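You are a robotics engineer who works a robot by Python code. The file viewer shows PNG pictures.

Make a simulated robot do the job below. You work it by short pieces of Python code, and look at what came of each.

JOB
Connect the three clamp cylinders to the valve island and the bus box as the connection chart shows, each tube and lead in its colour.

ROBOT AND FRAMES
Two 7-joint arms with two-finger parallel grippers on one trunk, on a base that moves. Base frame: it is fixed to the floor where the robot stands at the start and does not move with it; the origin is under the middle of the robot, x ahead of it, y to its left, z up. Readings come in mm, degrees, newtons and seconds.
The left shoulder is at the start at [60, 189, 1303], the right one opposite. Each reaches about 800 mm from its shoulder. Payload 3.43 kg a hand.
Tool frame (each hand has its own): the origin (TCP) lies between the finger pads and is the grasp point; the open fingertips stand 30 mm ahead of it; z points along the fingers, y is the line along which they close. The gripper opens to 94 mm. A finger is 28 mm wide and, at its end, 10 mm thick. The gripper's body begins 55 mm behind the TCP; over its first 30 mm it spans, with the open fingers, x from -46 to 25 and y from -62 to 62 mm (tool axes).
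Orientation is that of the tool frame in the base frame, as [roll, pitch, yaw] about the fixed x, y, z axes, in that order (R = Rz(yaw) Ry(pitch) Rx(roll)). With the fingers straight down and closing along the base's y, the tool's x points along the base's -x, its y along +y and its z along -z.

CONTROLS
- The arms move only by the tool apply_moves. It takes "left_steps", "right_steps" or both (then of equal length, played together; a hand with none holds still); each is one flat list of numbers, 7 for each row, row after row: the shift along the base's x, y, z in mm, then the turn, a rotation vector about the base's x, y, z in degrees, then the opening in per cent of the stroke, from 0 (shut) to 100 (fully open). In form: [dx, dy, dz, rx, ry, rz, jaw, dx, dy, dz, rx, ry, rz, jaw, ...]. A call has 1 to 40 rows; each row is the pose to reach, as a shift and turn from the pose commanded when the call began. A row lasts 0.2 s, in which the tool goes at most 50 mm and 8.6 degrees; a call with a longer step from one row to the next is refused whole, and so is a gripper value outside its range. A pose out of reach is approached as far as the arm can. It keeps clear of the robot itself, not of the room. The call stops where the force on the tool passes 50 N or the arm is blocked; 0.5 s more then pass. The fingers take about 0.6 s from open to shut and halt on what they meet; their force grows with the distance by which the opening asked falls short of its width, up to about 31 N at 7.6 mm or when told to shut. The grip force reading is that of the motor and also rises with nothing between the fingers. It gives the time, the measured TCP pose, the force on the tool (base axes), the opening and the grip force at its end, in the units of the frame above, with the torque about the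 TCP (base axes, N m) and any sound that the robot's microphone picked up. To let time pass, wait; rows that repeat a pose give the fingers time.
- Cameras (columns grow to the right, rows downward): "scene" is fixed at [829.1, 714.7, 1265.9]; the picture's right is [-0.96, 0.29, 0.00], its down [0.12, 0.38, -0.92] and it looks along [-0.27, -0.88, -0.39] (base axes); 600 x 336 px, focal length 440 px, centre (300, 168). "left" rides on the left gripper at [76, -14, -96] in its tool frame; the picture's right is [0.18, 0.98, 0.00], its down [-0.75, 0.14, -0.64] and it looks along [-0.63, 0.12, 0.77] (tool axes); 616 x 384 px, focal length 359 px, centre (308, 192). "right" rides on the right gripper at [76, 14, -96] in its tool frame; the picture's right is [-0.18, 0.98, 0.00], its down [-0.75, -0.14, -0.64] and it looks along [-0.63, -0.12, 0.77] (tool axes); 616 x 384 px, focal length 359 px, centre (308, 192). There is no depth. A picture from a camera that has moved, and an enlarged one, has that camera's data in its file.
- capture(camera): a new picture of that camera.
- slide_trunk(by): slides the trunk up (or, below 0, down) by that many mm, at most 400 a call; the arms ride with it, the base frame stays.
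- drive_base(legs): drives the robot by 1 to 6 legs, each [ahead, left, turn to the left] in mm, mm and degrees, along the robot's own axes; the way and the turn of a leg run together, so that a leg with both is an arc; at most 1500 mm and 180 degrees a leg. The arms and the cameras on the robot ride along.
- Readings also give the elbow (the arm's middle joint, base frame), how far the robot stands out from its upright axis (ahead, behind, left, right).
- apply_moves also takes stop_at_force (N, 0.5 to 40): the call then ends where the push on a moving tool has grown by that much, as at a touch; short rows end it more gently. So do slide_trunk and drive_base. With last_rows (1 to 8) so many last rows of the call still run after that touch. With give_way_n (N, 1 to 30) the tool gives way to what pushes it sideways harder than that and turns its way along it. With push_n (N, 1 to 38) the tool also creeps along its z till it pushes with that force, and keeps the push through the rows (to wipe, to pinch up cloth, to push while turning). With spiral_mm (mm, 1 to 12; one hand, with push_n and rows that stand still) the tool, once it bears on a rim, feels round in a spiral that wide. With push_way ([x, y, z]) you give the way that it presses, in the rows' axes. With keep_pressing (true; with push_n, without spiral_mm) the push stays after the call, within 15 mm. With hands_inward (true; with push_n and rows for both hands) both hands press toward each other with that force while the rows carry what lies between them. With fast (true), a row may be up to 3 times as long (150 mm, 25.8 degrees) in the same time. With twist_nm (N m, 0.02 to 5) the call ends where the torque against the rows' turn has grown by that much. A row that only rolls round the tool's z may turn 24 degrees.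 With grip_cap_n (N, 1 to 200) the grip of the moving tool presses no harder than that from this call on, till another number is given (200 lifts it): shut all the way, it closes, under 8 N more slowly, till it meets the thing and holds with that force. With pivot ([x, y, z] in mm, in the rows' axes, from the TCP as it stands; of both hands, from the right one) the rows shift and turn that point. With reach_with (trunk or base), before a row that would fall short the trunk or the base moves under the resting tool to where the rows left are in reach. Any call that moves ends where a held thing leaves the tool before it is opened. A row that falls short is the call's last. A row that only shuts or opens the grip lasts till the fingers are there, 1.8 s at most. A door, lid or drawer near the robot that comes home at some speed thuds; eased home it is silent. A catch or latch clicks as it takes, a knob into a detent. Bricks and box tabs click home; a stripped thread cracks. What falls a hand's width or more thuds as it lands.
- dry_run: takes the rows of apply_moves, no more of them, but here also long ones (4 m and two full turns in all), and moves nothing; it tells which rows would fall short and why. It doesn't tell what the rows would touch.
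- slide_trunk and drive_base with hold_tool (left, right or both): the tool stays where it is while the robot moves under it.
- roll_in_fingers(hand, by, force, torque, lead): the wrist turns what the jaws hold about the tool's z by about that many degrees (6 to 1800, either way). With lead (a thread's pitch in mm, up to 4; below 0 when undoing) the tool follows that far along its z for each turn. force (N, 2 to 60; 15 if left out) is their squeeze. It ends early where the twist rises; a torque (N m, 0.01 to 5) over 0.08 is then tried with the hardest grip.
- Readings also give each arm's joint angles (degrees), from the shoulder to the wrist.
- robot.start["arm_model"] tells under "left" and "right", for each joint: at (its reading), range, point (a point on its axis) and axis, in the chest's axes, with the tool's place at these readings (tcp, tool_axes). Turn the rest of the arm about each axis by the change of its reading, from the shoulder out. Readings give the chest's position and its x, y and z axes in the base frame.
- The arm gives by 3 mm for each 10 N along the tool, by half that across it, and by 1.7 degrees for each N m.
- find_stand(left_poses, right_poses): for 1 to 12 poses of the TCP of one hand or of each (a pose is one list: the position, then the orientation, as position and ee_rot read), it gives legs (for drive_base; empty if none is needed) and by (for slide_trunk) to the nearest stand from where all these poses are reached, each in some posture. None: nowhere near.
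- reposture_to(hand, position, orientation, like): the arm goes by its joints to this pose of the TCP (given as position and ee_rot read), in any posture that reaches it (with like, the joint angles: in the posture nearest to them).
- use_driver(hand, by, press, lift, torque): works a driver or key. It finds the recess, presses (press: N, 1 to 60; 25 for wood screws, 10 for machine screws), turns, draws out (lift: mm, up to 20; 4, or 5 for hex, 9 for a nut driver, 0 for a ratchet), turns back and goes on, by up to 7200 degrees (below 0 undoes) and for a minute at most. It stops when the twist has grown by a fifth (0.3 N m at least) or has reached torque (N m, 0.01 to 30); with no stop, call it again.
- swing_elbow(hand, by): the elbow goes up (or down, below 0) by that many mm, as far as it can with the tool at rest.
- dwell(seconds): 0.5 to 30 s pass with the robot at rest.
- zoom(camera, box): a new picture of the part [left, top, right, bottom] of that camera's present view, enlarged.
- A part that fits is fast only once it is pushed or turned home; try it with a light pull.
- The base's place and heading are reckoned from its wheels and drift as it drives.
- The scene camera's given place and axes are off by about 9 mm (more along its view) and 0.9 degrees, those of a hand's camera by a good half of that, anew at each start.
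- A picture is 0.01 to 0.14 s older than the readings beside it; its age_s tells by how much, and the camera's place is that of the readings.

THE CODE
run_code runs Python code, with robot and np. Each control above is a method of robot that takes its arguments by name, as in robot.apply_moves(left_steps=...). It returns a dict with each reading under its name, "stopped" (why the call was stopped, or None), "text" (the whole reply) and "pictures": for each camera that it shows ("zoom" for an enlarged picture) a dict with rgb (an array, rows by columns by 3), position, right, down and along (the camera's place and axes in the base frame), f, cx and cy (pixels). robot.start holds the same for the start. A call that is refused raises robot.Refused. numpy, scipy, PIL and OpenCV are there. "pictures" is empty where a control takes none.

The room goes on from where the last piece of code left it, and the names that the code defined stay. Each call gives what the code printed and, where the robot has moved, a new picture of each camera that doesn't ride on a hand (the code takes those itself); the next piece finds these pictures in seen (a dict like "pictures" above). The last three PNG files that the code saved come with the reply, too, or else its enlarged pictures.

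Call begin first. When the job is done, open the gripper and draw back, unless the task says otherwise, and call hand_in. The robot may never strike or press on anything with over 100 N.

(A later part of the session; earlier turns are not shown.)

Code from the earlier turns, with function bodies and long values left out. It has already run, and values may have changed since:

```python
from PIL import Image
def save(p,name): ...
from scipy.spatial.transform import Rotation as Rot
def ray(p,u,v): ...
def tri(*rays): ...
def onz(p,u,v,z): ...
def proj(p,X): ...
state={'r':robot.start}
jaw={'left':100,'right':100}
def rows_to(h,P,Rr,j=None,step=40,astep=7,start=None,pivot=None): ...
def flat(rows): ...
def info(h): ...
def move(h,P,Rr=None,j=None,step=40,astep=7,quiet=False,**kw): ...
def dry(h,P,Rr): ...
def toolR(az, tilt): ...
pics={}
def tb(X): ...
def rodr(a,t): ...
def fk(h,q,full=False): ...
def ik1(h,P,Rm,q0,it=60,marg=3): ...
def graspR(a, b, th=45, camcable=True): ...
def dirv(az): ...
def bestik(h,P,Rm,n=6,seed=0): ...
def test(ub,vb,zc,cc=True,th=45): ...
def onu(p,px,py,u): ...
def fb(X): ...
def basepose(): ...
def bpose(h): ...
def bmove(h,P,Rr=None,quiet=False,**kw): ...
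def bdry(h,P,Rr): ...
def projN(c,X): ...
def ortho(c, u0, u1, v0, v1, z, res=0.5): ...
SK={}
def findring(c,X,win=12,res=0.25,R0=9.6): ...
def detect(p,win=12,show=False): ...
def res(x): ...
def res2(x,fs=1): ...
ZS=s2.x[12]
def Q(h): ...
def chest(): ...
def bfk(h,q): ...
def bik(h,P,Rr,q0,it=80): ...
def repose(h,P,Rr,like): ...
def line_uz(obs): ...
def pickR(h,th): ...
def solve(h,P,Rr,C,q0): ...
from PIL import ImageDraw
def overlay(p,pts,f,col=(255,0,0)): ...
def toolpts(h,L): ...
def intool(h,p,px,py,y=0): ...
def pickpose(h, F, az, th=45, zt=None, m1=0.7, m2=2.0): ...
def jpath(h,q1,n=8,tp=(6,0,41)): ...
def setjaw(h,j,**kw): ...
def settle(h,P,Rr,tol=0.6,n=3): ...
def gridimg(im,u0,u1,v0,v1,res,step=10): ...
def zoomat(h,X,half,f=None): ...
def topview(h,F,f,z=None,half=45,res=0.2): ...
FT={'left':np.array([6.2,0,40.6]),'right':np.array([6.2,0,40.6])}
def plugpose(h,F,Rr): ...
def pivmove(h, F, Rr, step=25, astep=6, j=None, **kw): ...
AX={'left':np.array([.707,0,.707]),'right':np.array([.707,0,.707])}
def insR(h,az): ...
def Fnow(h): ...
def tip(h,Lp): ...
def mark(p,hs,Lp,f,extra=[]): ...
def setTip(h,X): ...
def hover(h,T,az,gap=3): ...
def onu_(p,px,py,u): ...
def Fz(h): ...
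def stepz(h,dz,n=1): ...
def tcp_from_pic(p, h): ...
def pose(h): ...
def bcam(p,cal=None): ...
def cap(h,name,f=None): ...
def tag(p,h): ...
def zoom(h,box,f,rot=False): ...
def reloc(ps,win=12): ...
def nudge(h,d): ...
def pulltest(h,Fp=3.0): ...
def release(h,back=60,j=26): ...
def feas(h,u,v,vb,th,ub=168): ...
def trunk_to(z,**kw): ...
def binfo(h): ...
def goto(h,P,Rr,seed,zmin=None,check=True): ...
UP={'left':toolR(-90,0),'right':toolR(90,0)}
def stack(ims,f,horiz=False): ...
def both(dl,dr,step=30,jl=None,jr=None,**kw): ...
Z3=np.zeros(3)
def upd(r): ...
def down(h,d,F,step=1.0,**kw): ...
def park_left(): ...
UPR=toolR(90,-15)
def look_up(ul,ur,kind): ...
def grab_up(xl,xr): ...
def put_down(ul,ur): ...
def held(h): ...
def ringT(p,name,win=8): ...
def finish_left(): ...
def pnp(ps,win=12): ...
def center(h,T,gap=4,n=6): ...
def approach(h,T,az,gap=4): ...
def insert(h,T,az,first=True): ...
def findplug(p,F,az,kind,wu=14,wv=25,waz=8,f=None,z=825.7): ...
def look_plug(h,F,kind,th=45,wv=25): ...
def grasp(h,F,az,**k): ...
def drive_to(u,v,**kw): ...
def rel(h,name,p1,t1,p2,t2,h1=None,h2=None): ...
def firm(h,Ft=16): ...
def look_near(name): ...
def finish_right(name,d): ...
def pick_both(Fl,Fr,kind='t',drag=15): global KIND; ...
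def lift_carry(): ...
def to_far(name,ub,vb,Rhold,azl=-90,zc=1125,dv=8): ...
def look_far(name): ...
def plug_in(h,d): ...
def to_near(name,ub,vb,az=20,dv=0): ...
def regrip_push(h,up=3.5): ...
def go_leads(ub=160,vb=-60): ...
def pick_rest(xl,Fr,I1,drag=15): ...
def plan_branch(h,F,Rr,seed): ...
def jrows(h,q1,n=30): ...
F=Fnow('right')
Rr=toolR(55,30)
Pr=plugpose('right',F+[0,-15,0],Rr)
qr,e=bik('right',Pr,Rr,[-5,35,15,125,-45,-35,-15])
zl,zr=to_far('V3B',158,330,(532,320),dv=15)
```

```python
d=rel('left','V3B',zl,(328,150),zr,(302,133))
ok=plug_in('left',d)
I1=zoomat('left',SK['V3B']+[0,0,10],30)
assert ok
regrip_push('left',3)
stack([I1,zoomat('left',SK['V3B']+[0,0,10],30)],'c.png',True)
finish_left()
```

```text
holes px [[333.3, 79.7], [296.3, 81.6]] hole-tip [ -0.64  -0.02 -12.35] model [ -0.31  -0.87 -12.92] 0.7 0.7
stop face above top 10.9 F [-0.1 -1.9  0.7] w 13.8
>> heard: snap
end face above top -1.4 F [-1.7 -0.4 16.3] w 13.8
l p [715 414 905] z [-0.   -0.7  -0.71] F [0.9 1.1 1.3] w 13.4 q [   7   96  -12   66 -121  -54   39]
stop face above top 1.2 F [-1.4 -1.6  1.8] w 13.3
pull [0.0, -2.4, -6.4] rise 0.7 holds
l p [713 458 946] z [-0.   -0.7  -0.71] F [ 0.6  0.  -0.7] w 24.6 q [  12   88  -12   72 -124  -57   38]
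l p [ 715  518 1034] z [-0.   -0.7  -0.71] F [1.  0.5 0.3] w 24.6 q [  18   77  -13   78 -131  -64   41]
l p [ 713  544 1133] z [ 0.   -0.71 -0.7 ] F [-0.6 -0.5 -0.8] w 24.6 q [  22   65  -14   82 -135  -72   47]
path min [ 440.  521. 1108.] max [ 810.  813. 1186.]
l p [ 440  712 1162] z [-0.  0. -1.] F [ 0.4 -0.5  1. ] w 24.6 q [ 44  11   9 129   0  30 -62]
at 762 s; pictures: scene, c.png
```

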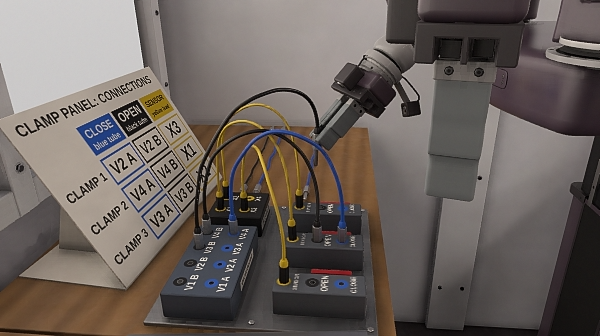

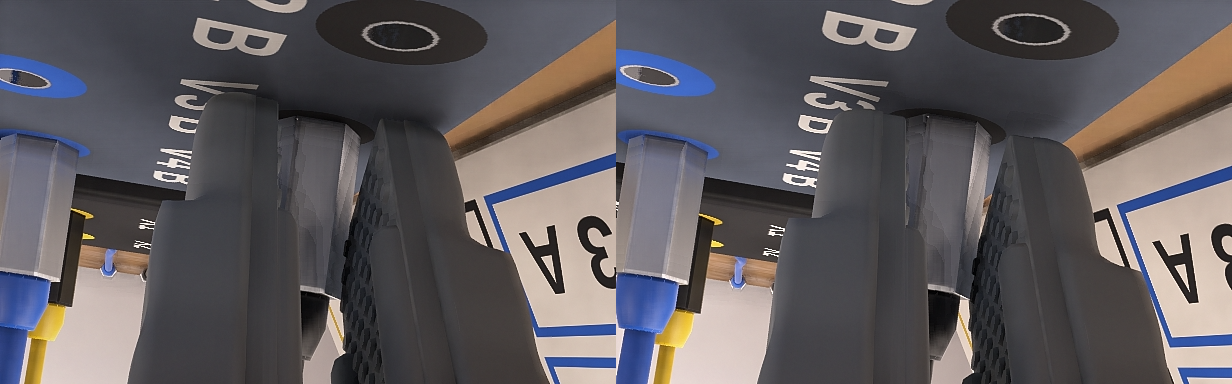

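```python
zr,z=to_near('3O',70,230)
```

```text
base [ 69.3 237.9  -3. ] [469.0, 254.0, 446.0, 279.0] 1285.1
r p [ 478  248 1030] z [ 0.67  0.24 -0.71] F [0.3 0.2 0.3] w 13.5 q [-37  45  14 128  13 -52   2]
r p [480 248 971] z [ 0.66  0.24 -0.71] F [ 0.8 -0.9 -0.7] w 13.5 q [-37  56  17 120  12 -57   4]
pnp ['V1B', 'V2B', 'V3A', 'X4'] [  6.13 -20.95  -2.62   0.14] rms 0.65
r p [498 246 944] z [ 0.66  0.24 -0.71] F [-0.4 -0.1 -0.4] w 13.5 q [-34  61  17 114  10 -56   3]
pnp ['3O', 'V3A', 'X4'] [  5.61 -20.69  -3.04   1.79] rms 0.97
tip marks [260.33 127.45] [297.63 209.27]
at 770 s; pictures: scene, b.png, a.png
```

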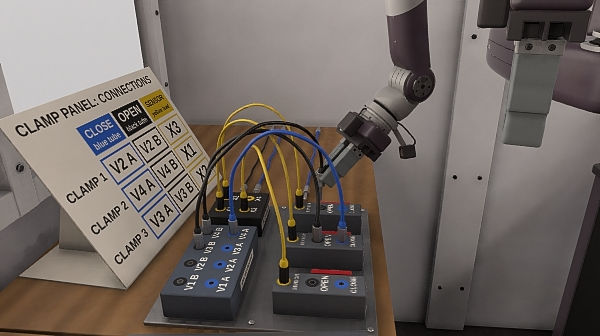

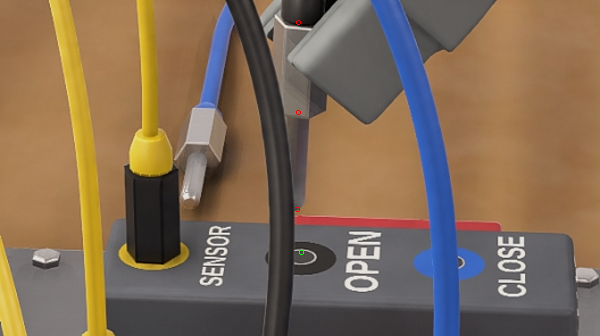

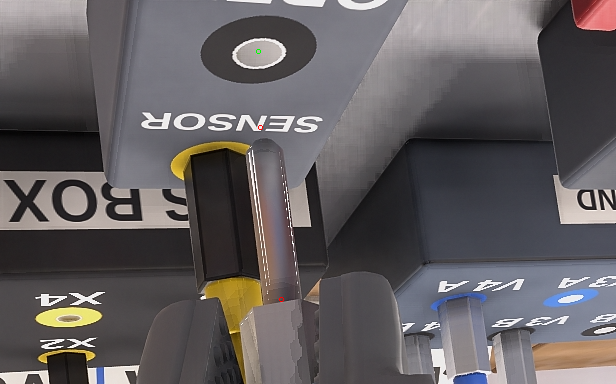

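```python
def finish_right(name,d):
    ok=plug_in('right',d)
    I1=zoomat('right',SK[name]+[0,0,10],30);save(I1,'a.png')
    assert ok
    regrip_push('right',3)
    stack([I1,zoomat('right',SK[name]+[0,0,10],30)],'a.png',True)
    assert pulltest('right')
    release('right')
d=rel('right','3O',zr,(263,138),z,(295,211),h2=(302,258))
finish_right('3O',d)
```

```text
holes px [[259.0, 51.7], [302.0, 258.0]] hole-tip [ -1.9    0.7  -13.95] model [ -0.97   1.1  -12.56] 0.7 0.7
stop face above top 16.6 F [ 0.8  0.4 -0.3] w 13.5
>> heard: snap
end face above top 0.1 F [ 2.9 -2.2 16.3] w 13.5
r p [497 247 904] z [ 0.67  0.24 -0.71] F [-1.5  0.4 -0.5] w 13.8 q [-35  68  18 107  10 -58   3]
stop face above top -0.0 F [0.  0.4 1.5] w 13.8
pull [0.3, -0.4, -0.3, -1.5, -2.5, -2.3, -2.8, -3.1] rise 2.8 holds
r p [455 233 949] z [ 0.66  0.24 -0.71] F [ 0.3  0.  -1.1] w 24.2 q [-37  58  22 119  11 -64   5]
at 792 s; pictures: scene, a.png
```

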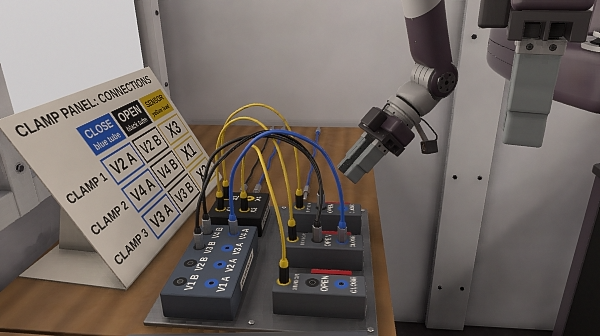

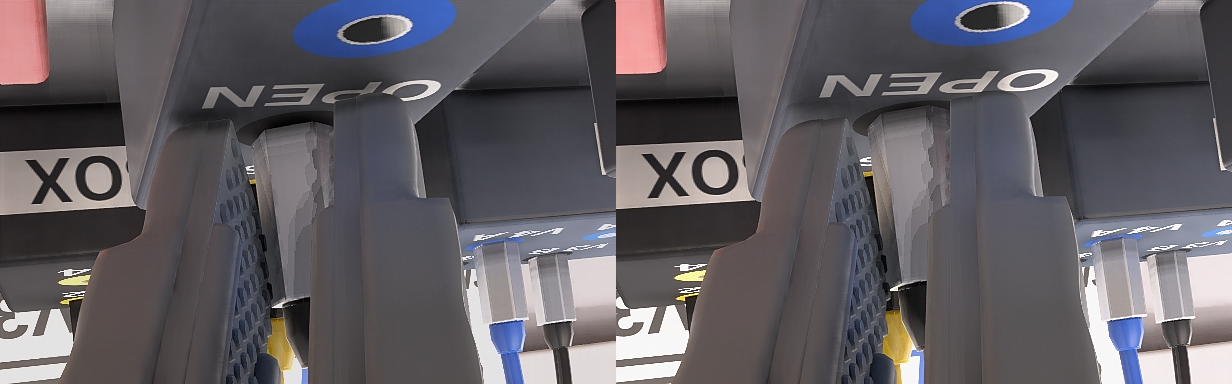

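```python
def body_h(p,name):
    c=bcam(p);X=SK[name];im=Image.fromarray(p['rgb']);d=ImageDraw.Draw(im)
    for z in (0,26):
        q=projN(c,np.array([[X[0]+7.4*np.cos(a),X[1]+7.4*np.sin(a),ZS+z] for a in np.linspace(0,6.28,24)]))
        for k in q:d.point(list(k),fill=(255,0,0))
    return im
p,R0=bpose('right');bmove('right',p+[0,-35,-20],R0)
z1=zoomat('right',SK['3O']+[0,0,15],24);z2=zoomat('right',SK['2O']+[-20,0,15],40)
stack([body_h(z1,'3O'),body_h(z2,'2C')],'a.png',True)
zoomat('scene',SK['3O']+[0,0,10],40,'b.png');
```

```text
r p [458 196 930] z [ 0.66  0.24 -0.71] F [-0.   0.5 -1. ] w 24.2 q [-30  61  25 117   5 -68   3]
at 793 s; pictures: scene, a.png, b.png
```

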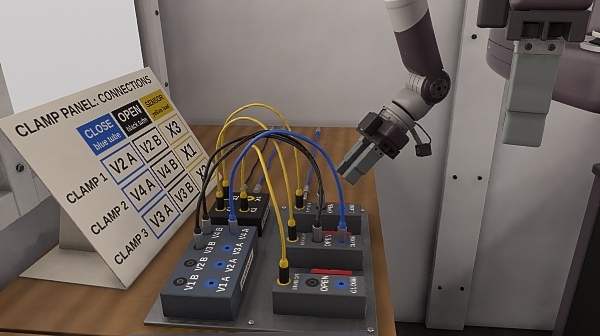

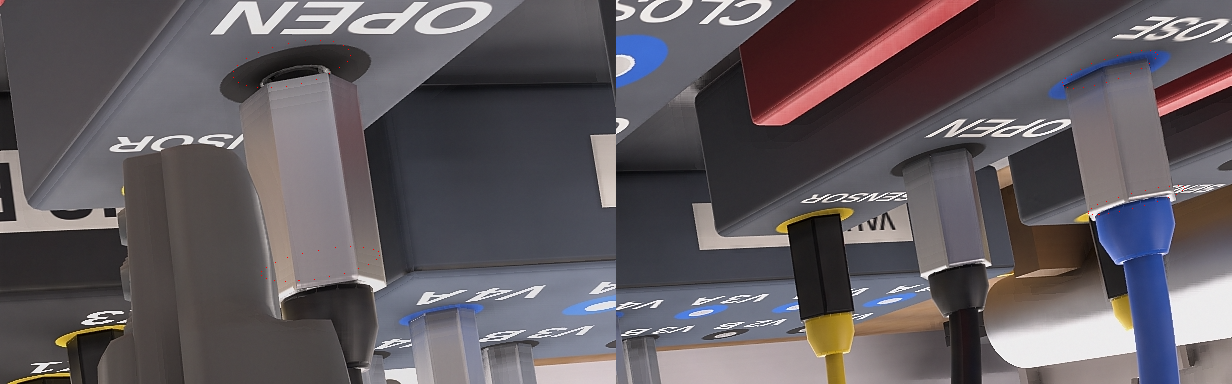

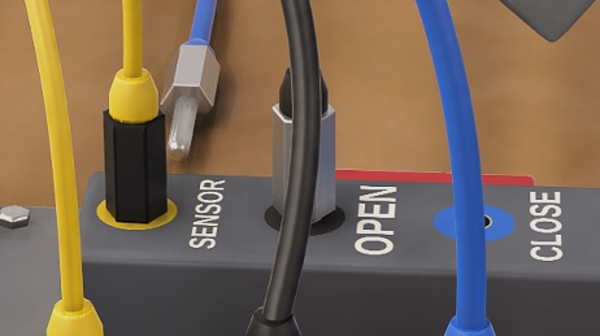

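```python
def regrab(h,name,az,zface,m2=4.0):
    # grip a standing plug whose face is at height zface over the top
    FT[h]=np.array([6.2,0.5,41.0])+np.array([.707,0,.707])*(m2-2)+np.array([.707,0,-.707])*1.0;AX[h]=np.array([.7071,0,.7071])
    Rr=insR(h,az);P=plugpose(h,np.r_[SK[name][:2],ZS+zface],Rr);zt=Rr.as_matrix()[:,2]
    if jaw[h]!=26:setjaw(h,26)
    bmove(h,P-zt*45,Rr,step=15,quiet=True)
    r=bmove(h,P,Rr,step=5,stop_at_force=4,quiet=True)
    if r['stopped']: print('touched on the way in');binfo(h);return False
    setjaw(h,0);upd(robot.dwell(seconds=0.5));binfo(h);return True
def ramp(h,dz,Fmax,n):
    log=[];z0=state['r'][h+'_position'][2]
    for i in range(n):
        stepz(h,dz,2);log.append((round(state['r'][h+'_position'][2]-z0,1),Fz(h)))
        if (dz<0 and Fz(h)>Fmax) or (dz>0 and Fz(h)<-Fmax):break
    print('ramp',log)
assert regrab('right','3O',20,3.5)
I1=zoomat('right',SK['3O']+[0,0,10],30)
ramp('right',-1.2,21,16)
stack([I1,zoomat('right',SK['3O']+[0,0,10],30)],'a.png',True)
```

```text
r p [496 246 908] z [ 0.67  0.23 -0.71] F [0.  0.4 1. ] w 13.6 q [-35  66  20 106  11 -57   3]
ramp [(-0.1, 1.8), (-0.1, 4.7), (-0.6, 8.6), (-0.8, 9.7), (-1.9, 9.1), (-2.4, 13.6), (-2.7, 16.0), (-2.8, 19.6), (-3.0, 20.3), (-3.1, 22.9)]
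at 803 s; pictures: scene, a.png
```

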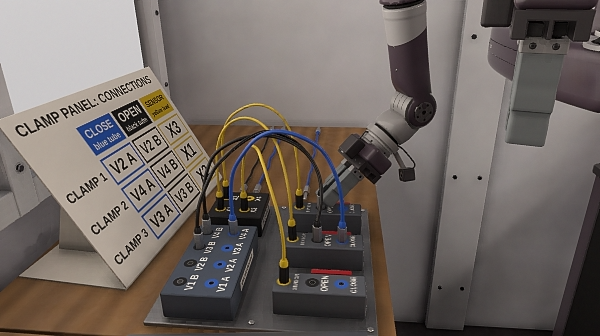

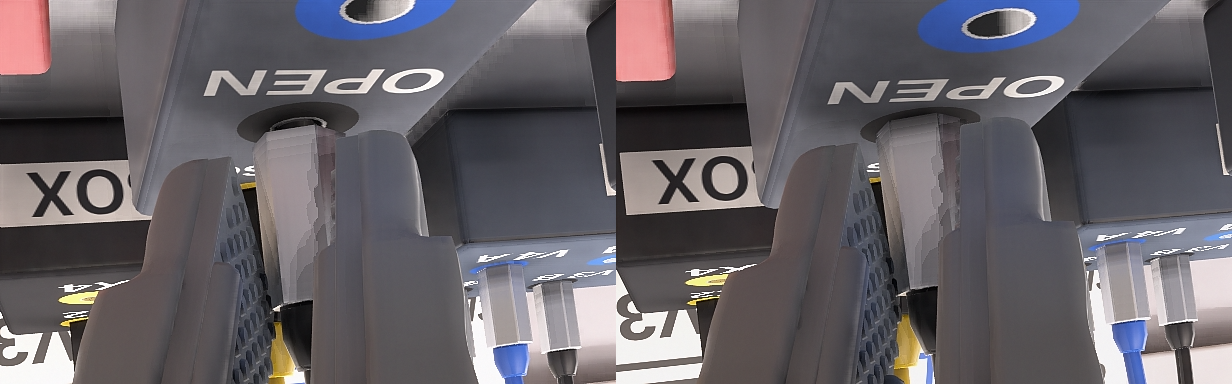

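```python
ramp('right',1.2,6,22)
zoomat('right',SK['3O']+[0,0,10],30,'a.png');
```

```text
ramp [(0.0, 20.5), (0.1, 17.8), (0.2, 12.8), (0.3, 11.0), (0.4, 7.1), (0.4, 6.0), (0.5, 4.1), (0.7, -0.6), (1.5, -1.6), (1.8, -3.6), (3.3, -5.2), (4.3, -4.8), (3.4, -4.7), (6.1, -11.4)]
at 811 s; pictures: scene, a.png
```

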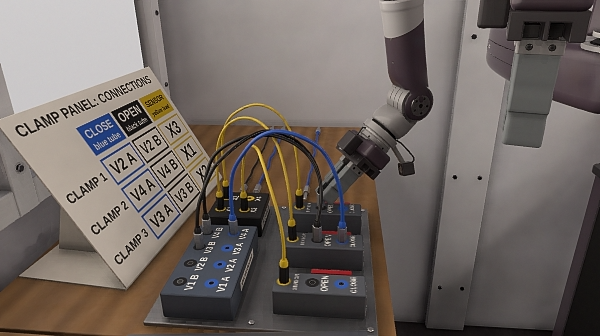

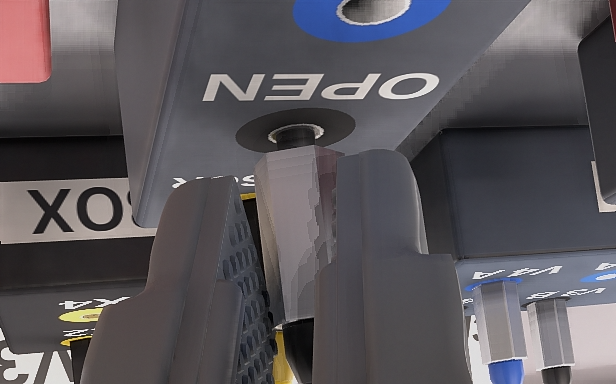

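```python
def press_home(h,Ft=20):
    log=[]
    for i in range(14):
        if Fz(h)>Ft-1.5:break
        stepz(h,-float(np.clip((Ft-Fz(h))*0.3,1,3)),2);log.append((state['r'][h+'_position'][2],Fz(h)))
    print('press',log)
def ease(h):
    for i in range(6):
        if Fz(h)<5:break
        stepz(h,float(np.clip((Fz(h)-3)*0.3,1,3)),2)
    print('eased',Fz(h))
press_home('right');ease('right');release('right')
p,R0=bpose('right');bmove('right',p+[0,-35,-20],R0)
z1=zoomat('right',SK['3O']+[0,0,15],24);z2=zoomat('right',SK['2O']+[-20,0,15],28)
z3=zoomat('right',SK['V4A']+[20,20,15],28);z4=zoomat('scene',SK['V4A']+[20,20,15],40)
stack([z1,z2],'a.png',True);stack([z3,z4],'b.png',True)
```

```text
press [(910.5, -2.6), (910.3, 2.8), (909.1, 9.7), (906.7, 10.6), (905.0, 12.6), (904.7, 19.7)]
eased 3.6
r p [458 232 943] z [ 0.67  0.24 -0.7 ] F [-0.8  0.2 -0.7] w 24.7 q [-37  58  25 116  11 -64   5]
r p [458 198 923] z [ 0.67  0.24 -0.7 ] F [-0.1  0.1 -0.3] w 24.7 q [-30  62  27 114   5 -69   3]
at 819 s; pictures: scene, a.png, b.png
```

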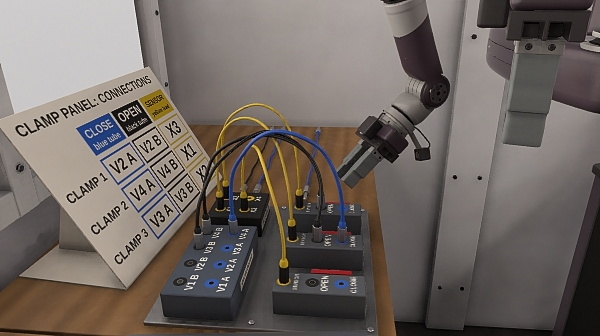

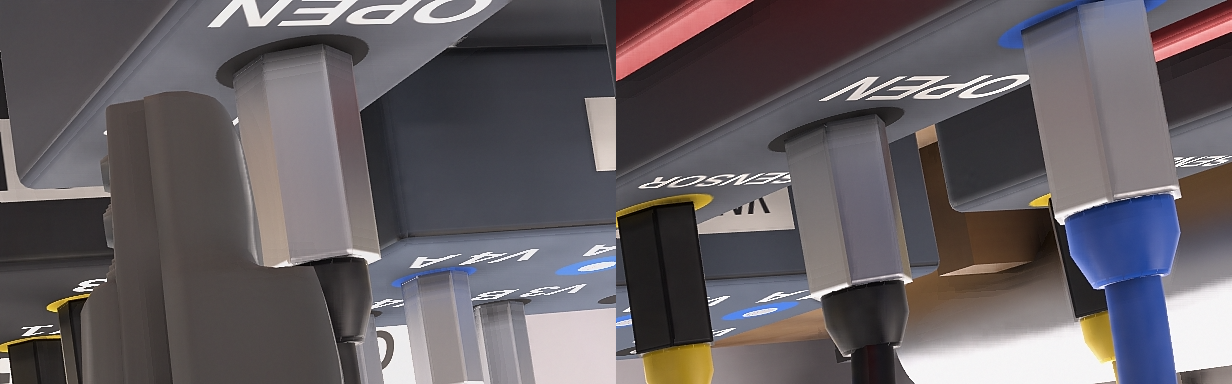

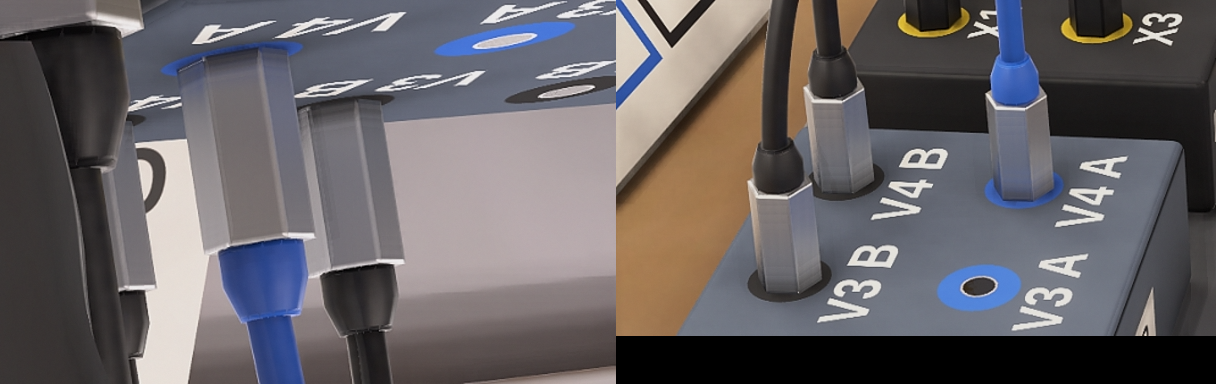

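```python
def lean(h,F,Rr,seed):
    P=plugpose(h,F,Rr);q,e=bik(h,P,Rr,seed);assert e<1 and q[5]<0,(q,e)
    jrows(h,q,24);held('right');held('left')
    assert Q(h)[5]<0,'mirrored wrist'
def lift_carry():
    Fl=Fnow('left');Fr=Fnow('right');ub=basepose()[0]
    pivmove('right',[max(Fr[0],ub+360),Fl[1]-320,900],toolR(90,0),astep=4);held('right');held('left')
    pivmove('left',[ub+385,Fl[1]-45,925],toolR(-90,0),astep=4)
    lean('left',[ub+400,Fl[1]-60,935],toolR(-90,20),[4,48,-5,126,-120,-23,30])
    lean('right',[ub+385,Fl[1]-300,935],toolR(55,30),[1,45,12,128,-48,-35,-12])
    trunk_to(1410)
    print(Fnow('left'),Fnow('right'))
def finish_left():
    regrip_push('left',3);press_home('left',18);ease('left')
    save(zoomat('left',Fnow('left')+[0,0,10],30),'c.png')
    release('left')
    F=Fnow('left');pivmove('left',[max(F[0],680),F[1]+60,1000],toolR(-90,45));pivmove('left',[max(F[0],680),max(F[1]+60,520),1100],toolR(-90,45))
    ub,vb,_=basepose()
    goto('left',[ub+280,vb+380,1160],toolR(-20,0),[35,30,30,100,0,15,-55],1080)
def finish_right(name,d):
    ok=plug_in('right',d)
    I1=zoomat('right',SK[name]+[0,0,10],30);save(I1,'a.png')
    assert ok
    regrip_push('right',3.5);press_home('right',18);ease('right')
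    stack([I1,zoomat('right',SK[name]+[0,0,10],30)],'a.png',True)
    release('right')
go_leads(163,-75)
KIND='t'
xl,s,I1=look_plug('left',(553,107),'t');I1.save('c.png');assert s>0.45
pick_rest(xl,(xl[0]-26,xl[1]-450),I1)
lift_carry()
```

```text
path min [ 450.   18. 1103.] max [ 505.  208. 1145.]
r p [ 498   17 1182] z [-0.   -0.01 -1.  ] F [ 0.1 -0.5  0.1] w 24.7 q [  1  38   8 109   0  24 -94]
path min [ 354.  398. 1145.] max [ 499.  615. 1251.]
l p [ 499  398 1180] z [ 0.  0. -1.] F [-0.   0.1 -0.6] w 24.6 q [ -1  33  13 112  -1  21 -85]
base [97.  -4.4 -3.7] [491.0, 251.0, 283.0, 305.0] 1408.7
base [142.9 -74.3  -2.7] [492.0, 262.0, 282.0, 306.0] 1409.0
l p [ 574   85 1021] z [-0. -0. -1.] F [-0.2  0.5 -0.4] w 24.6 q [ -1  34  14 111   0  21 -86]
r p [ 575 -294 1021] z [-0. -0. -1.] F [-0.6 -0.6 -0.5] w 24.7 q [  1  38   8 109   0  24 -94]
path min [536.  72. 871.] max [573.  87. 985.]
l p [551  53 895] z [ 0.02  0.71 -0.7 ] F [-0.2 -0.2 -0.1] w 26.1 q [-29  63  22  84 -52  52 -12]
plug [554.  106.9  86.6] score 0.61
corner z 819.3 Fz 2.6
l p [553  75 851] z [ 0.05  0.71 -0.71] F [-0.7 -0.9  1.4] w 13.6 q [-26  69  24  79 -59  49  -9]
FT [ 5.96 -0.71 40.39] [ 0.71 -0.    0.71]
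l p [554  81 910] z [-0. -0. -1.] F [-0.2  1.   0. ] w 13.6 q [ -2  41  33  98   1   8 -86]
path min [ 519. -298.  871.] max [ 576. -281.  989.]
r p [ 528 -273  896] z [-0.03 -0.71 -0.71] F [-0.1 -0.2  0.4] w 26.4 q [-25  59  21  93 -60  48  -8]
plug [ 523.1 -334.8  -92.6] score 0.56
corner z 820.0 Fz 4.5
r p [ 523 -302  852] z [-0.03 -0.71 -0.7 ] F [0.2 2.2 5.6] w 13.4 q [-21  66  23  88 -67  46  -3]
FT [ 6.27 -0.13 40.86] [ 0.7  -0.    0.71]
r p [ 523 -228  939] z [ 0. -0. -1.] F [ 0.3 -0.5 -0.2] w 13.4 q [ -9  51  -2 126  -2   6 -81]
l p [529  36 964] z [ 0. -0. -1.] F [-0.8 -0.1 -0.1] w 13.6 q [-11  30  27 111   0  12 -76]
l p [541  33 977] z [-0.01 -0.34 -0.94] F [-0.2 -0.4 -0.9] w 13.6 q [   1    8   63   84   42   31 -126]
Traceback (most recent call last):
  File "code98", line 32, in <module>
    lift_carry()
    ~~~~~~~~~~^^
  File "code98", line 10, in lift_carry
    lean('left',[ub+400,Fl[1]-60,935],toolR(-90,20),[4,48,-5,126,-120,-23,30])
    ~~~~^^^^^^^^^^^^^^^^^^^^^^^^^^^^^^^^^^^^^^^^^^^^^^^^^^^^^^^^^^^^^^^^^^^^^^
  File "code98", line 5, in lean
    assert Q(h)[5]<0,'mirrored wrist'
           ^^^^^^^^^
AssertionError: mirrored wrist
at 867 s; pictures: scene, c.png
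```

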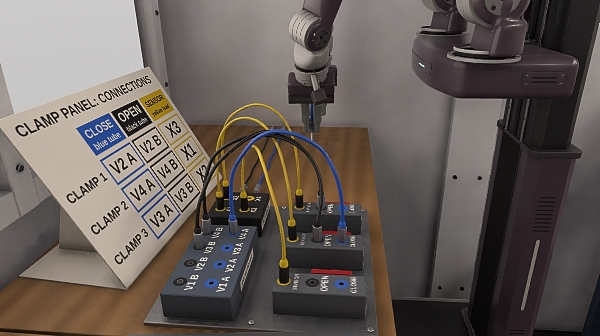

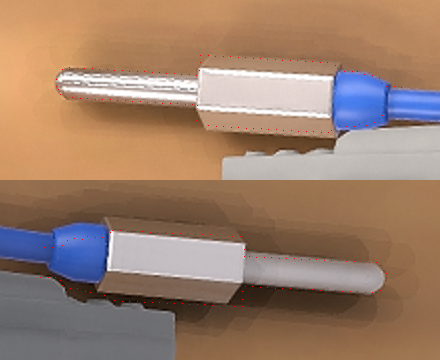

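```python
def lean(h,F,Rr,azup):
    R0=toolR(azup,0);F0=Fnow(h)
    pivmove(h,F0,R0,astep=4)
    a=Q(h)[0]*(1 if h=='left' else -1)+basepose()[2]
    Ro=Rot.from_rotvec(dirv(a+90)*-28,degrees=True)*R0
    pivmove(h,[F[0]+15,F0[1],F[2]],Ro,astep=4)
    assert Q(h)[5]<0,'mirrored wrist'
    mid=Rot.from_rotvec(dirv(a+90)*-14,degrees=True)*Rr
    pivmove(h,F,mid,astep=4);pivmove(h,F,Rr,astep=4);held('right');held('left')
    assert Q(h)[5]<0,'mirrored wrist'
ub=basepose()[0]
lean('left',[ub+400,25,935],toolR(-90,25),-90)
lean('right',[ub+385,-215,935],toolR(55,30),90)
trunk_to(1410);print(Fnow('left'),Fnow('right'))
def lift_carry():
    Fl=Fnow('left');Fr=Fnow('right');ub=basepose()[0]
    pivmove('right',[max(Fr[0],ub+360),Fl[1]-320,900],toolR(90,0),astep=4);held('right');held('left')
    pivmove('left',[ub+385,Fl[1]-50,925],toolR(-90,0),astep=4)
    lean('left',[ub+400,Fl[1]-60,935],toolR(-90,25),-90)
    lean('right',[ub+385,Fl[1]-300,935],toolR(55,30),90)
    trunk_to(1410)
    print(Fnow('left'),Fnow('right'))
```

```text
l p [541  18 976] z [ 0.    0.01 -1.  ] F [ 0.4  0.5 -0.9] w 13.6 q [-14  16  48  93  -1  23 -73]
l p [539  24 971] z [ 0.45 -0.14 -0.88] F [-0.2  0.7  0. ] w 13.6 q [-12  10  58 108  -3 -25 -73]
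l p [532  38 972] z [ 0.2  -0.48 -0.85] F [ 0.6  0.5 -0.5] w 13.6 q [  8  30  33 116 -73 -31 -25]
l p [542  37 975] z [ 0.   -0.43 -0.9 ] F [0.5 0.3 0.5] w 13.6 q [   5   42   12  119 -108  -27   17]
r p [ 523 -229  940] z [-0.  0. -1.] F [-0.  -0.8  0.2] w 13.4 q [ -9  47   7 120   3   6 -87]
r p [ 524 -232  972] z [ 0.47  0.05 -0.88] F [-0.4 -0.5 -0.6] w 13.4 q [ -9  32  23 133   0 -36 -84]
r p [ 511 -227  971] z [ 0.49  0.43 -0.76] F [-0.3 -0.4  0.3] w 13.4 q [ 10  39  23 134 -43 -51 -33]
r p [ 520 -229  973] z [ 0.29  0.41 -0.87] F [-0.4 -0.2 -0.8] w 13.4 q [  7  40  11 132 -60 -31  -6]
[ 542.18   25.93 1114.08] [ 528.7  -215.88 1115.18]
at 883 s; pictures: scene
```

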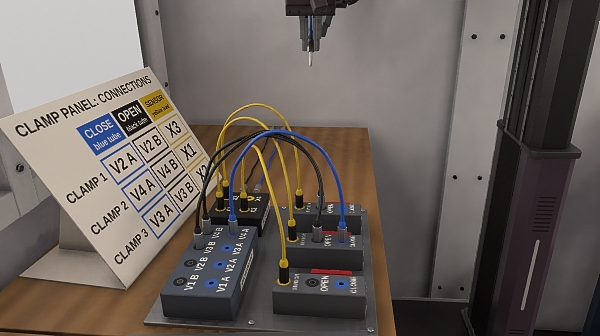

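```python
zl,zr=to_far('V3A',120,335,(494,310),dv=15)
```

```text
l p [ 542   38 1166] z [-0.   -0.42 -0.91] F [ 0.6  0.  -0.2] w 13.6 q [   5   41    6  123 -113  -28   23]
r p [ 522 -229 1164] z [ 0.29  0.41 -0.87] F [-0.2 -0.4 -0.2] w 13.4 q [  7  39   8 134 -62 -31  -3]
base [122.9 331.4  -3.5] [439.0, 262.0, 276.0, 281.0] 1408.8
l p [ 652  447 1155] z [-0.   -0.71 -0.71] F [-1.   0.8 -0.4] w 13.6 q [  12   64   -3   90 -122  -55   35]
r p [ 472  300 1157] z [ 0.64  0.29 -0.71] F [-0.2 -0.2  0.2] w 13.4 q [-33  38  25 138   4 -65   2]
l p [ 669  432 1158] z [-0.   -0.71 -0.71] F [-0.1 -0.3  0.6] w 13.6 q [  10   66   -4   86 -122  -56   40]
l p [669 430 954] z [-0.   -0.71 -0.71] F [-0.1 -0.  -0.1] w 13.2 q [  10   80   -2   75 -119  -54   35]
pnp ['V1B', 'V2A', 'V3A', 'X4'] [  4.46 -26.2   -3.12   0.19] rms 2.96
l p [669 411 945] z [ 0.   -0.7  -0.71] F [-0.6 -1.   0.1] w 13.2 q [   8   80   -1   74 -117  -52   35]
tip marks [332.02 154.38] [306.86 134.22]
at 898 s; pictures: scene, a.png, b.png
```

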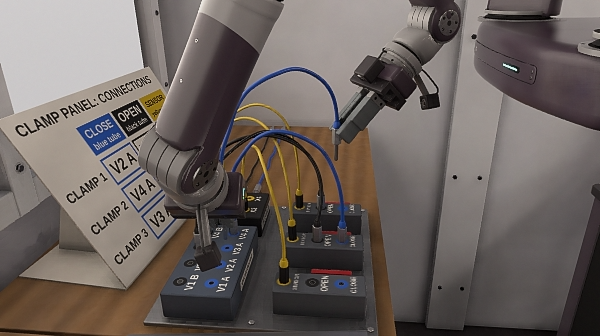

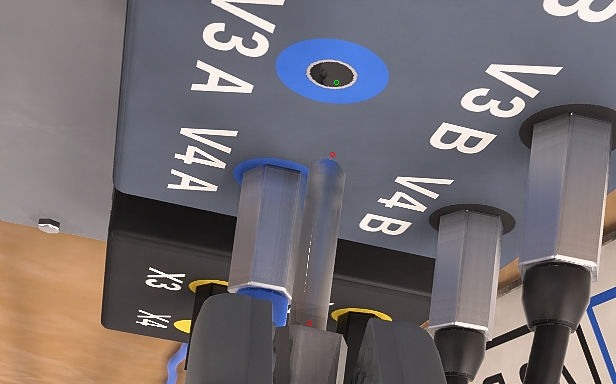

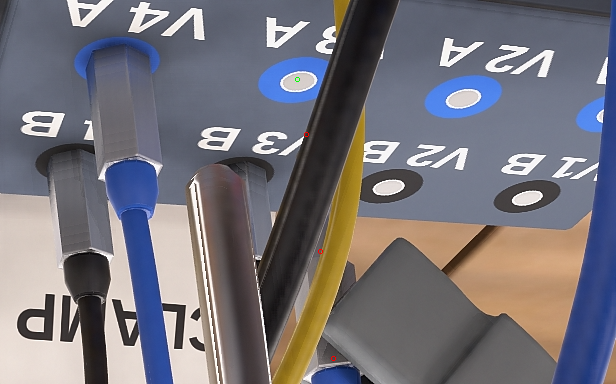

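```python
nudge('right',[0,-25,0]);zl,zr=look_far('V3A');print(state['r']['left_gripper_width'])
```

```text
tip marks [332.   154.42] [305.77 138.27]
13.2
at 898 s; pictures: scene, a.png, b.png
```

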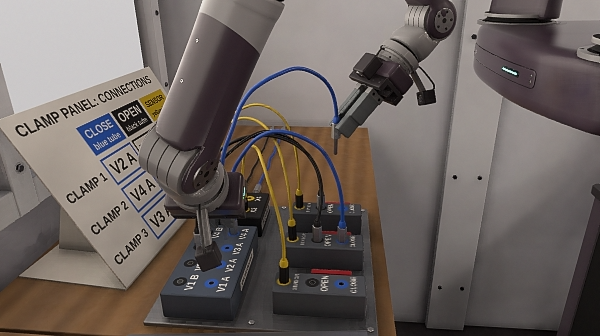

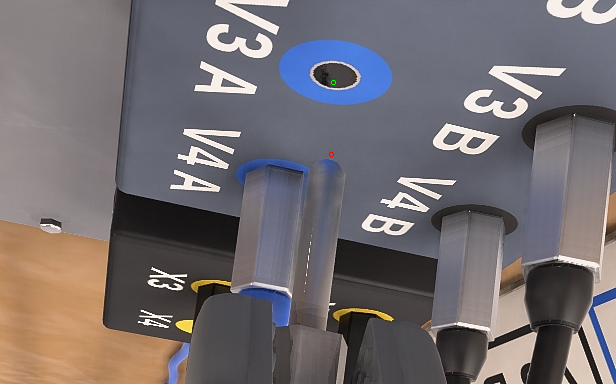

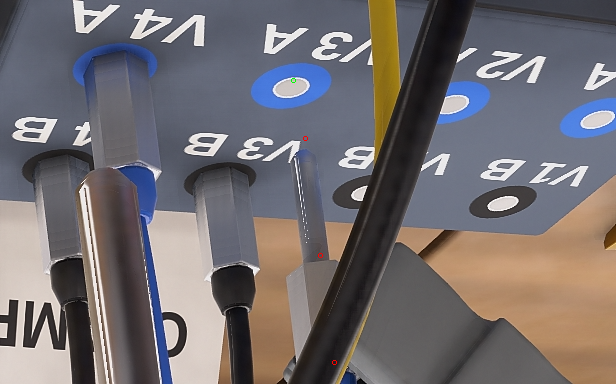

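```python
d=rel('left','V3A',zl,(328,157),zr,(305,149))
ok=plug_in('left',d);assert ok
def regrip_push(h,up=3.5):
    for i in range(4):
        if Fz(h)<3:break
        stepz(h,min(3,Fz(h)*0.3))
    setjaw(h,22);nudge(h,[0,0,up]);setjaw(h,0);upd(robot.dwell(seconds=0.5));binfo(h)
def finish_left(up=4):
    regrip_push('left',up);press_home('left',18)
    save(zoomat('left',Fnow('left')+[0,0,10],30),'c.png')
    ease('left');release('left')
    F=Fnow('left');pivmove('left',[max(F[0],680),F[1]+60,1000],toolR(-90,45));pivmove('left',[max(F[0],680),max(F[1]+60,520),1100],toolR(-90,45))
    ub,vb,_=basepose()
    goto('left',[ub+280,vb+380,1160],toolR(-20,0),[35,30,30,100,0,15,-55],1080)
finish_left(4.5)
zr,z=to_near('3C',45,220)
```

```text
holes px [[335.3, 74.2], [291.1, 86.6]] hole-tip [ -0.37  -1.53 -15.33] model [ -1.16  -1.84 -13.55] 1.1 1.1
stop face above top 9.0 F [ 0.8  0.8 -0.3] w 13.2
>> heard: snap
end face above top -0.8 F [-2.   2.4 11.6] w 13.2
l p [667 411 906] z [ 0.   -0.7  -0.71] F [-0.7  0.   0.7] w 13.0 q [   8   86   -1   69 -117  -52   34]
press [(905.5, 6.7), (904.9, 9.8), (904.7, 14.6), (904.6, 17.3)]
eased 2.7
l p [666 454 946] z [ 0.   -0.71 -0.71] F [-0.1  0.4  0.1] w 24.1 q [  13   80   -1   74 -121  -55   34]
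l p [ 678  514 1035] z [ 0.   -0.71 -0.71] F [0.2 0.3 0.5] w 24.1 q [  19   70   -3   76 -130  -63   40]
l p [ 680  546 1132] z [-0.   -0.7  -0.71] F [ 0.8  0.4 -0.4] w 24.1 q [  23   60   -6   78 -136  -72   47]
path min [ 403.  521. 1108.] max [ 778.  816. 1187.]
l p [ 401  712 1160] z [-0.  0. -1.] F [0.4 0.1 0.1] w 24.1 q [ 46   7  13 128   0  31 -62]
base [ 43.3 228.1  -3.5] [462.0, 245.0, 446.0, 279.0] 1281.4
r p [ 437  243 1039] z [ 0.66  0.24 -0.71] F [-0.4  0.6 -0.8] w 13.4 q [-40  40  18 128  15 -50   2]
r p [436 247 973] z [ 0.66  0.24 -0.71] F [ 0.4 -0.2  0.3] w 13.4 q [-41  52  21 119  15 -57   5]
pnp ['1O', 'X4'] [  4.7  -29.37  -3.1    0.62] rms 0.28
r p [458 241 944] z [ 0.66  0.24 -0.71] F [-0.1 -0.   0. ] w 13.4 q [-37  58  21 113  12 -56   4]
pnp ['3C', 'X4'] [  4.56 -26.73  -3.59   0.92] rms 0.49
tip marks [260.08 123.82] [293.27 210.66]
at 931 s; pictures: scene, c.png, b.png, a.png
```

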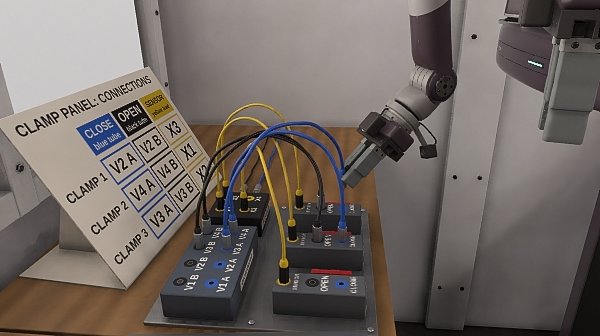

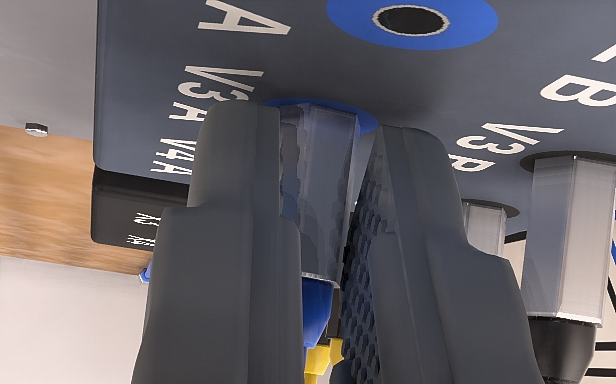

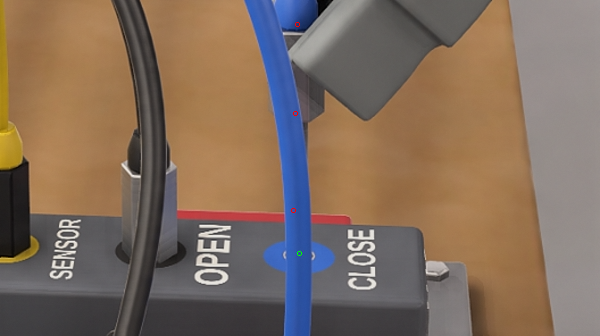

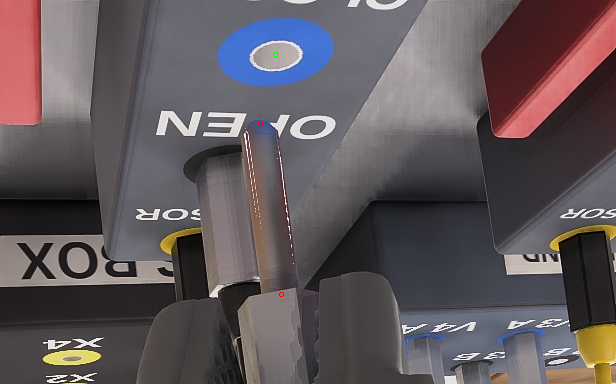

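```python
def finish_right(name,d,up=3.5):
    ok=plug_in('right',d)
    I1=zoomat('right',SK[name]+[0,0,10],30);save(I1,'a.png')
    assert ok
    regrip_push('right',up);press_home('right',18)
    stack([I1,zoomat('right',SK[name]+[0,0,10],30)],'a.png',True)
    ease('right');release('right')
d=rel('right','3C',zr,(260,120),z,(294,211),h2=(299,256))
finish_right('3C',d)
```

```text
holes px [[275.9, 54.1], [299.0, 256.0]] hole-tip [ -1.17   3.98 -11.22] model [ -1.72   3.71 -11.15] 0.2 0.2
stop face above top 11.9 F [ 0.   0.7 -1.1] w 13.4
>> heard: snap
end face above top -1.1 F [-0.3 -3.6 13.2] w 13.4
r p [455 244 905] z [ 0.66  0.24 -0.71] F [-0.5  0.4 -0.7] w 13.5 q [-38  65  22 106  12 -57   4]
press [(904.8, 7.0), (904.5, 15.1), (904.1, 17.9)]
eased 2.8
r p [415 230 947] z [ 0.66  0.24 -0.71] F [-0.7  0.3 -1.7] w 24.5 q [-41  56  26 117  14 -64   6]
at 950 s; pictures: scene, a.png
```

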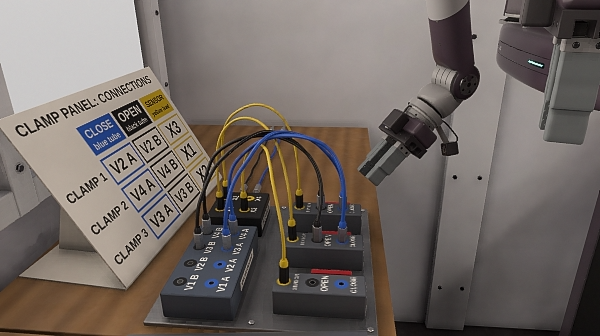

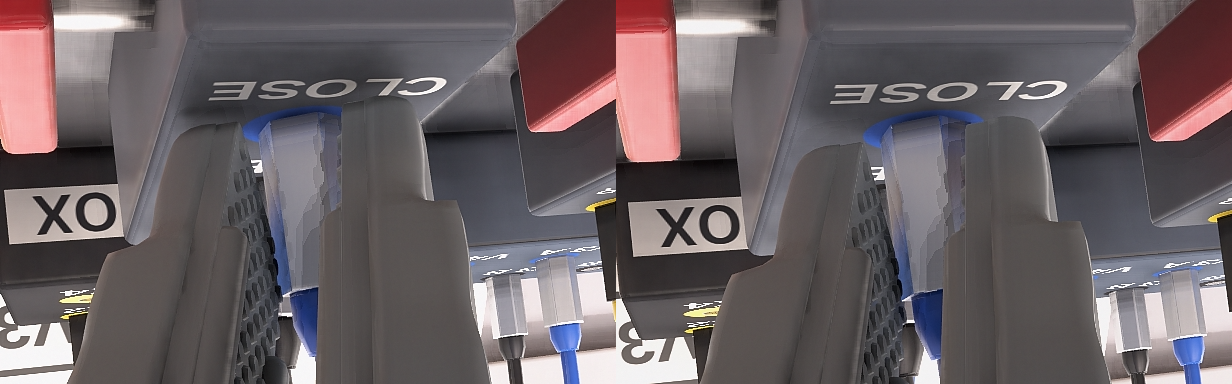

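```python
go_leads(163,-70)
def look_up(Fl,Fr,kind='t'):
    bmove('left',[Fl[0],Fl[1]-14,890],UP['left']);bmove('right',[Fr[0],Fr[1]+18,895],UPR)
    xl,s1,I1=findplug(cap('left','t'),Fl,86,kind);xr,s2,I2=findplug(cap('right','t2'),Fr,-94,kind);stack([I1,I2],'a.png')
    stack([pics['t'],pics['t2']],'b.png',True)
    return xl,xr
xl,xr=look_up((664,93),(630,-356))
```

```text
path min [ 424.    8. 1109.] max [ 482.  241. 1145.]
r p [ 474    8 1178] z [ 0.  0. -1.] F [-0.7  0.  -0.1] w 24.5 q [  1  37   8 110   0  25 -94]
path min [ 320.  388. 1145.] max [ 473.  605. 1251.]
l p [ 473  387 1181] z [ 0.    0.01 -1.  ] F [ 0.3 -0.3  0.9] w 24.1 q [ -1  30  17 110  -1  23 -85]
base [91.4 -8.6 -3.3] [492.0, 264.0, 286.0, 302.0] 1400.5
base [139.5 -69.8  -4. ] [494.0, 253.0, 285.0, 303.0] 1401.1
l p [ 572   86 1031] z [-0.  0. -1.] F [ 0.2 -0.3  0.8] w 24.1 q [ -1  30  17 109   0  23 -86]
r p [ 568 -293 1030] z [ 0. -0. -1.] F [ 0.7 -0.1 -0.3] w 24.5 q [  1  37   8 110   0  25 -94]
l p [664  82 887] z [-0.01  0.   -1.  ] F [ 0.9  0.  -0.2] w 24.1 q [ -1  63  14  78   0  26 -85]
r p [ 632 -335  895] z [ 0.   -0.26 -0.97] F [-0.1 -0.  -0.7] w 24.5 q [ -1  64  11  82 -35  27 -61]
plug [658.4  91.8  86.3] score 0.62
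plug [ 622.5 -359.   -90.7] score 0.48
at 967 s; pictures: scene, a.png, b.png
```

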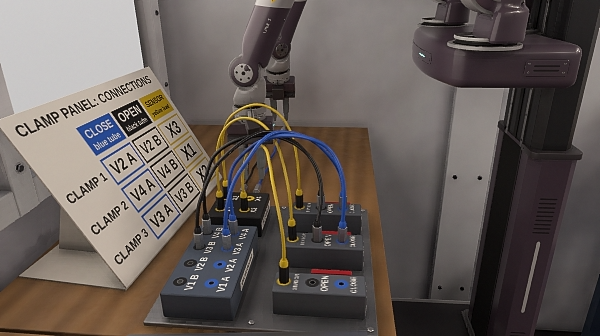

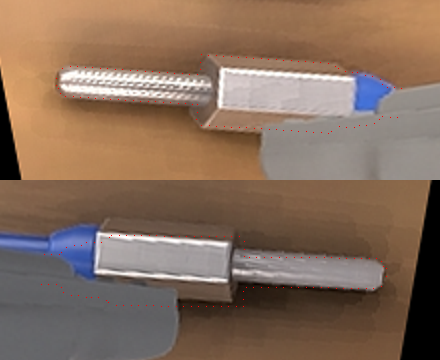

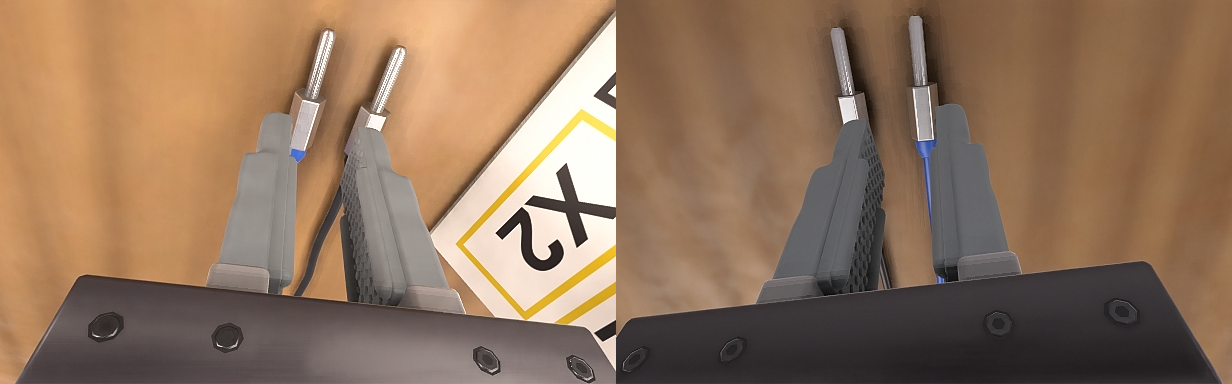

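```python
def grab_up(xl,xr,jw=24):
    both(Z3,Z3,jl=jw,jr=jw)
    Pl=np.r_[xl[:2]-dirv(xl[2])[:2]*13,851.5];Pr=np.r_[xr[:2]-dirv(xr[2])[:2]*21,853.5]
    bmove('left',Pl+[0,0,22],toolR(xl[2]+180,0),quiet=True);bmove('right',Pr+[0,0,22],toolR(xr[2]+180,-15),quiet=True)
    r=both([0,0,851.5-bpose('left')[0][2]],[0,0,853.5-bpose('right')[0][2]],step=4,stop_at_force=4)
    if r['stopped'] and max(bpose('left')[0][2]-Pl[2],bpose('right')[0][2]-Pr[2])>3: binfo('left');binfo('right');return False
    both(Z3,Z3,jl=0,jr=0);binfo('left');binfo('right');held('left');held('right');return True
def transfer(xl,xr,du,lift=22):
    assert grab_up(xl,xr)
    both([0,-2,lift],[0,1,lift],step=11)
    both([du,0,0],[du,0,0],step=25);held('left');held('right')
    both([0,0,-lift+8],[0,0,-lift+8],step=8)
    both([0,0,-8],[0,0,-8],step=2,stop_at_force=4);binfo('left');binfo('right')
    both(Z3,Z3,jl=28,jr=28)
    both([0,0,45],[0,0,45],step=20)
    return xl[:2]+[du,-2],xr[:2]+[du,1]
xr[2]=-94;xl[0]-=0.7
BL=transfer(xl,xr,-185);print(BL)
xl,xr=look_up((689,88),(658,-360))
```

```text
l p [657  78 852] z [-0. -0. -1.] F [-1.3 -1.  -0.1] w 13.2 q [ -1  68  15  74   0  23 -89]
r p [ 624 -341  853] z [-0.01 -0.26 -0.97] F [ 0.4  0.5 -0.1] w 13.4 q [  0  69  13  78 -38  25 -54]
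STOPPED: stopped in row 3 (left hand): the held thing left the tool; the commanded pose is now the measured one
Traceback (most recent call last):
  File "code105", line 19, in <module>
    BL=transfer(xl,xr,-185);print(BL)
  File "code105", line 12, in transfer
    both([du,0,0],[du,0,0],step=25);held('left');held('right')
                                    ~~~~^^^^^^^^
  File "code63", line 26, in held
    w=state['r'][h+'_gripper_width'];assert w>10,(h,'lost',w)
                                            ^^^^
AssertionError: ('left', 'lost', 0.0)
at 974 s; pictures: scene
```

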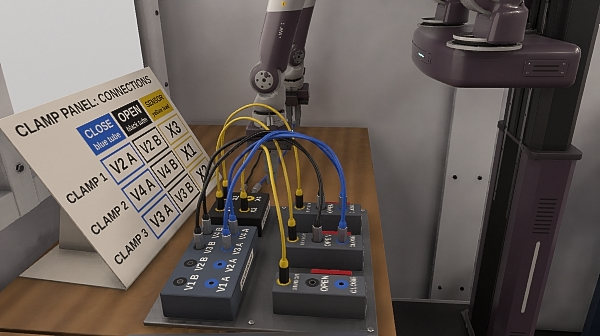

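```python
binfo('left');binfo('right')
setjaw('left',28);p,R0=bpose('left');bmove('left',p+[0,-5,25],R0)
pl=cap('left','t','a.png');cap('right','t2','b.png')
xl,s,I=findplug(pl,(p[0]+5,p[1]+13),86,'t',wu=30,waz=16);I.save('c.png')
```

```text
l p [624  76 874] z [-0.01  0.   -1.  ] F [-0.1 -0.   0.2] w 0.0 q [ -2  59  20  84   0  17 -88]
r p [ 590 -339  873] z [-0.01 -0.26 -0.97] F [ 0.4 -0.3 -0.2] w 13.4 q [  0  60  19  86 -47  21 -44]
l p [622  71 900] z [ 0.01 -0.   -1.  ] F [-0.5 -0.6  0.6] w 25.9 q [ -2  55  20  87   0  18 -88]
plug [604.   62.2 106.5] score 0.35
at 976 s; pictures: scene, a.png, b.png, c.png
```

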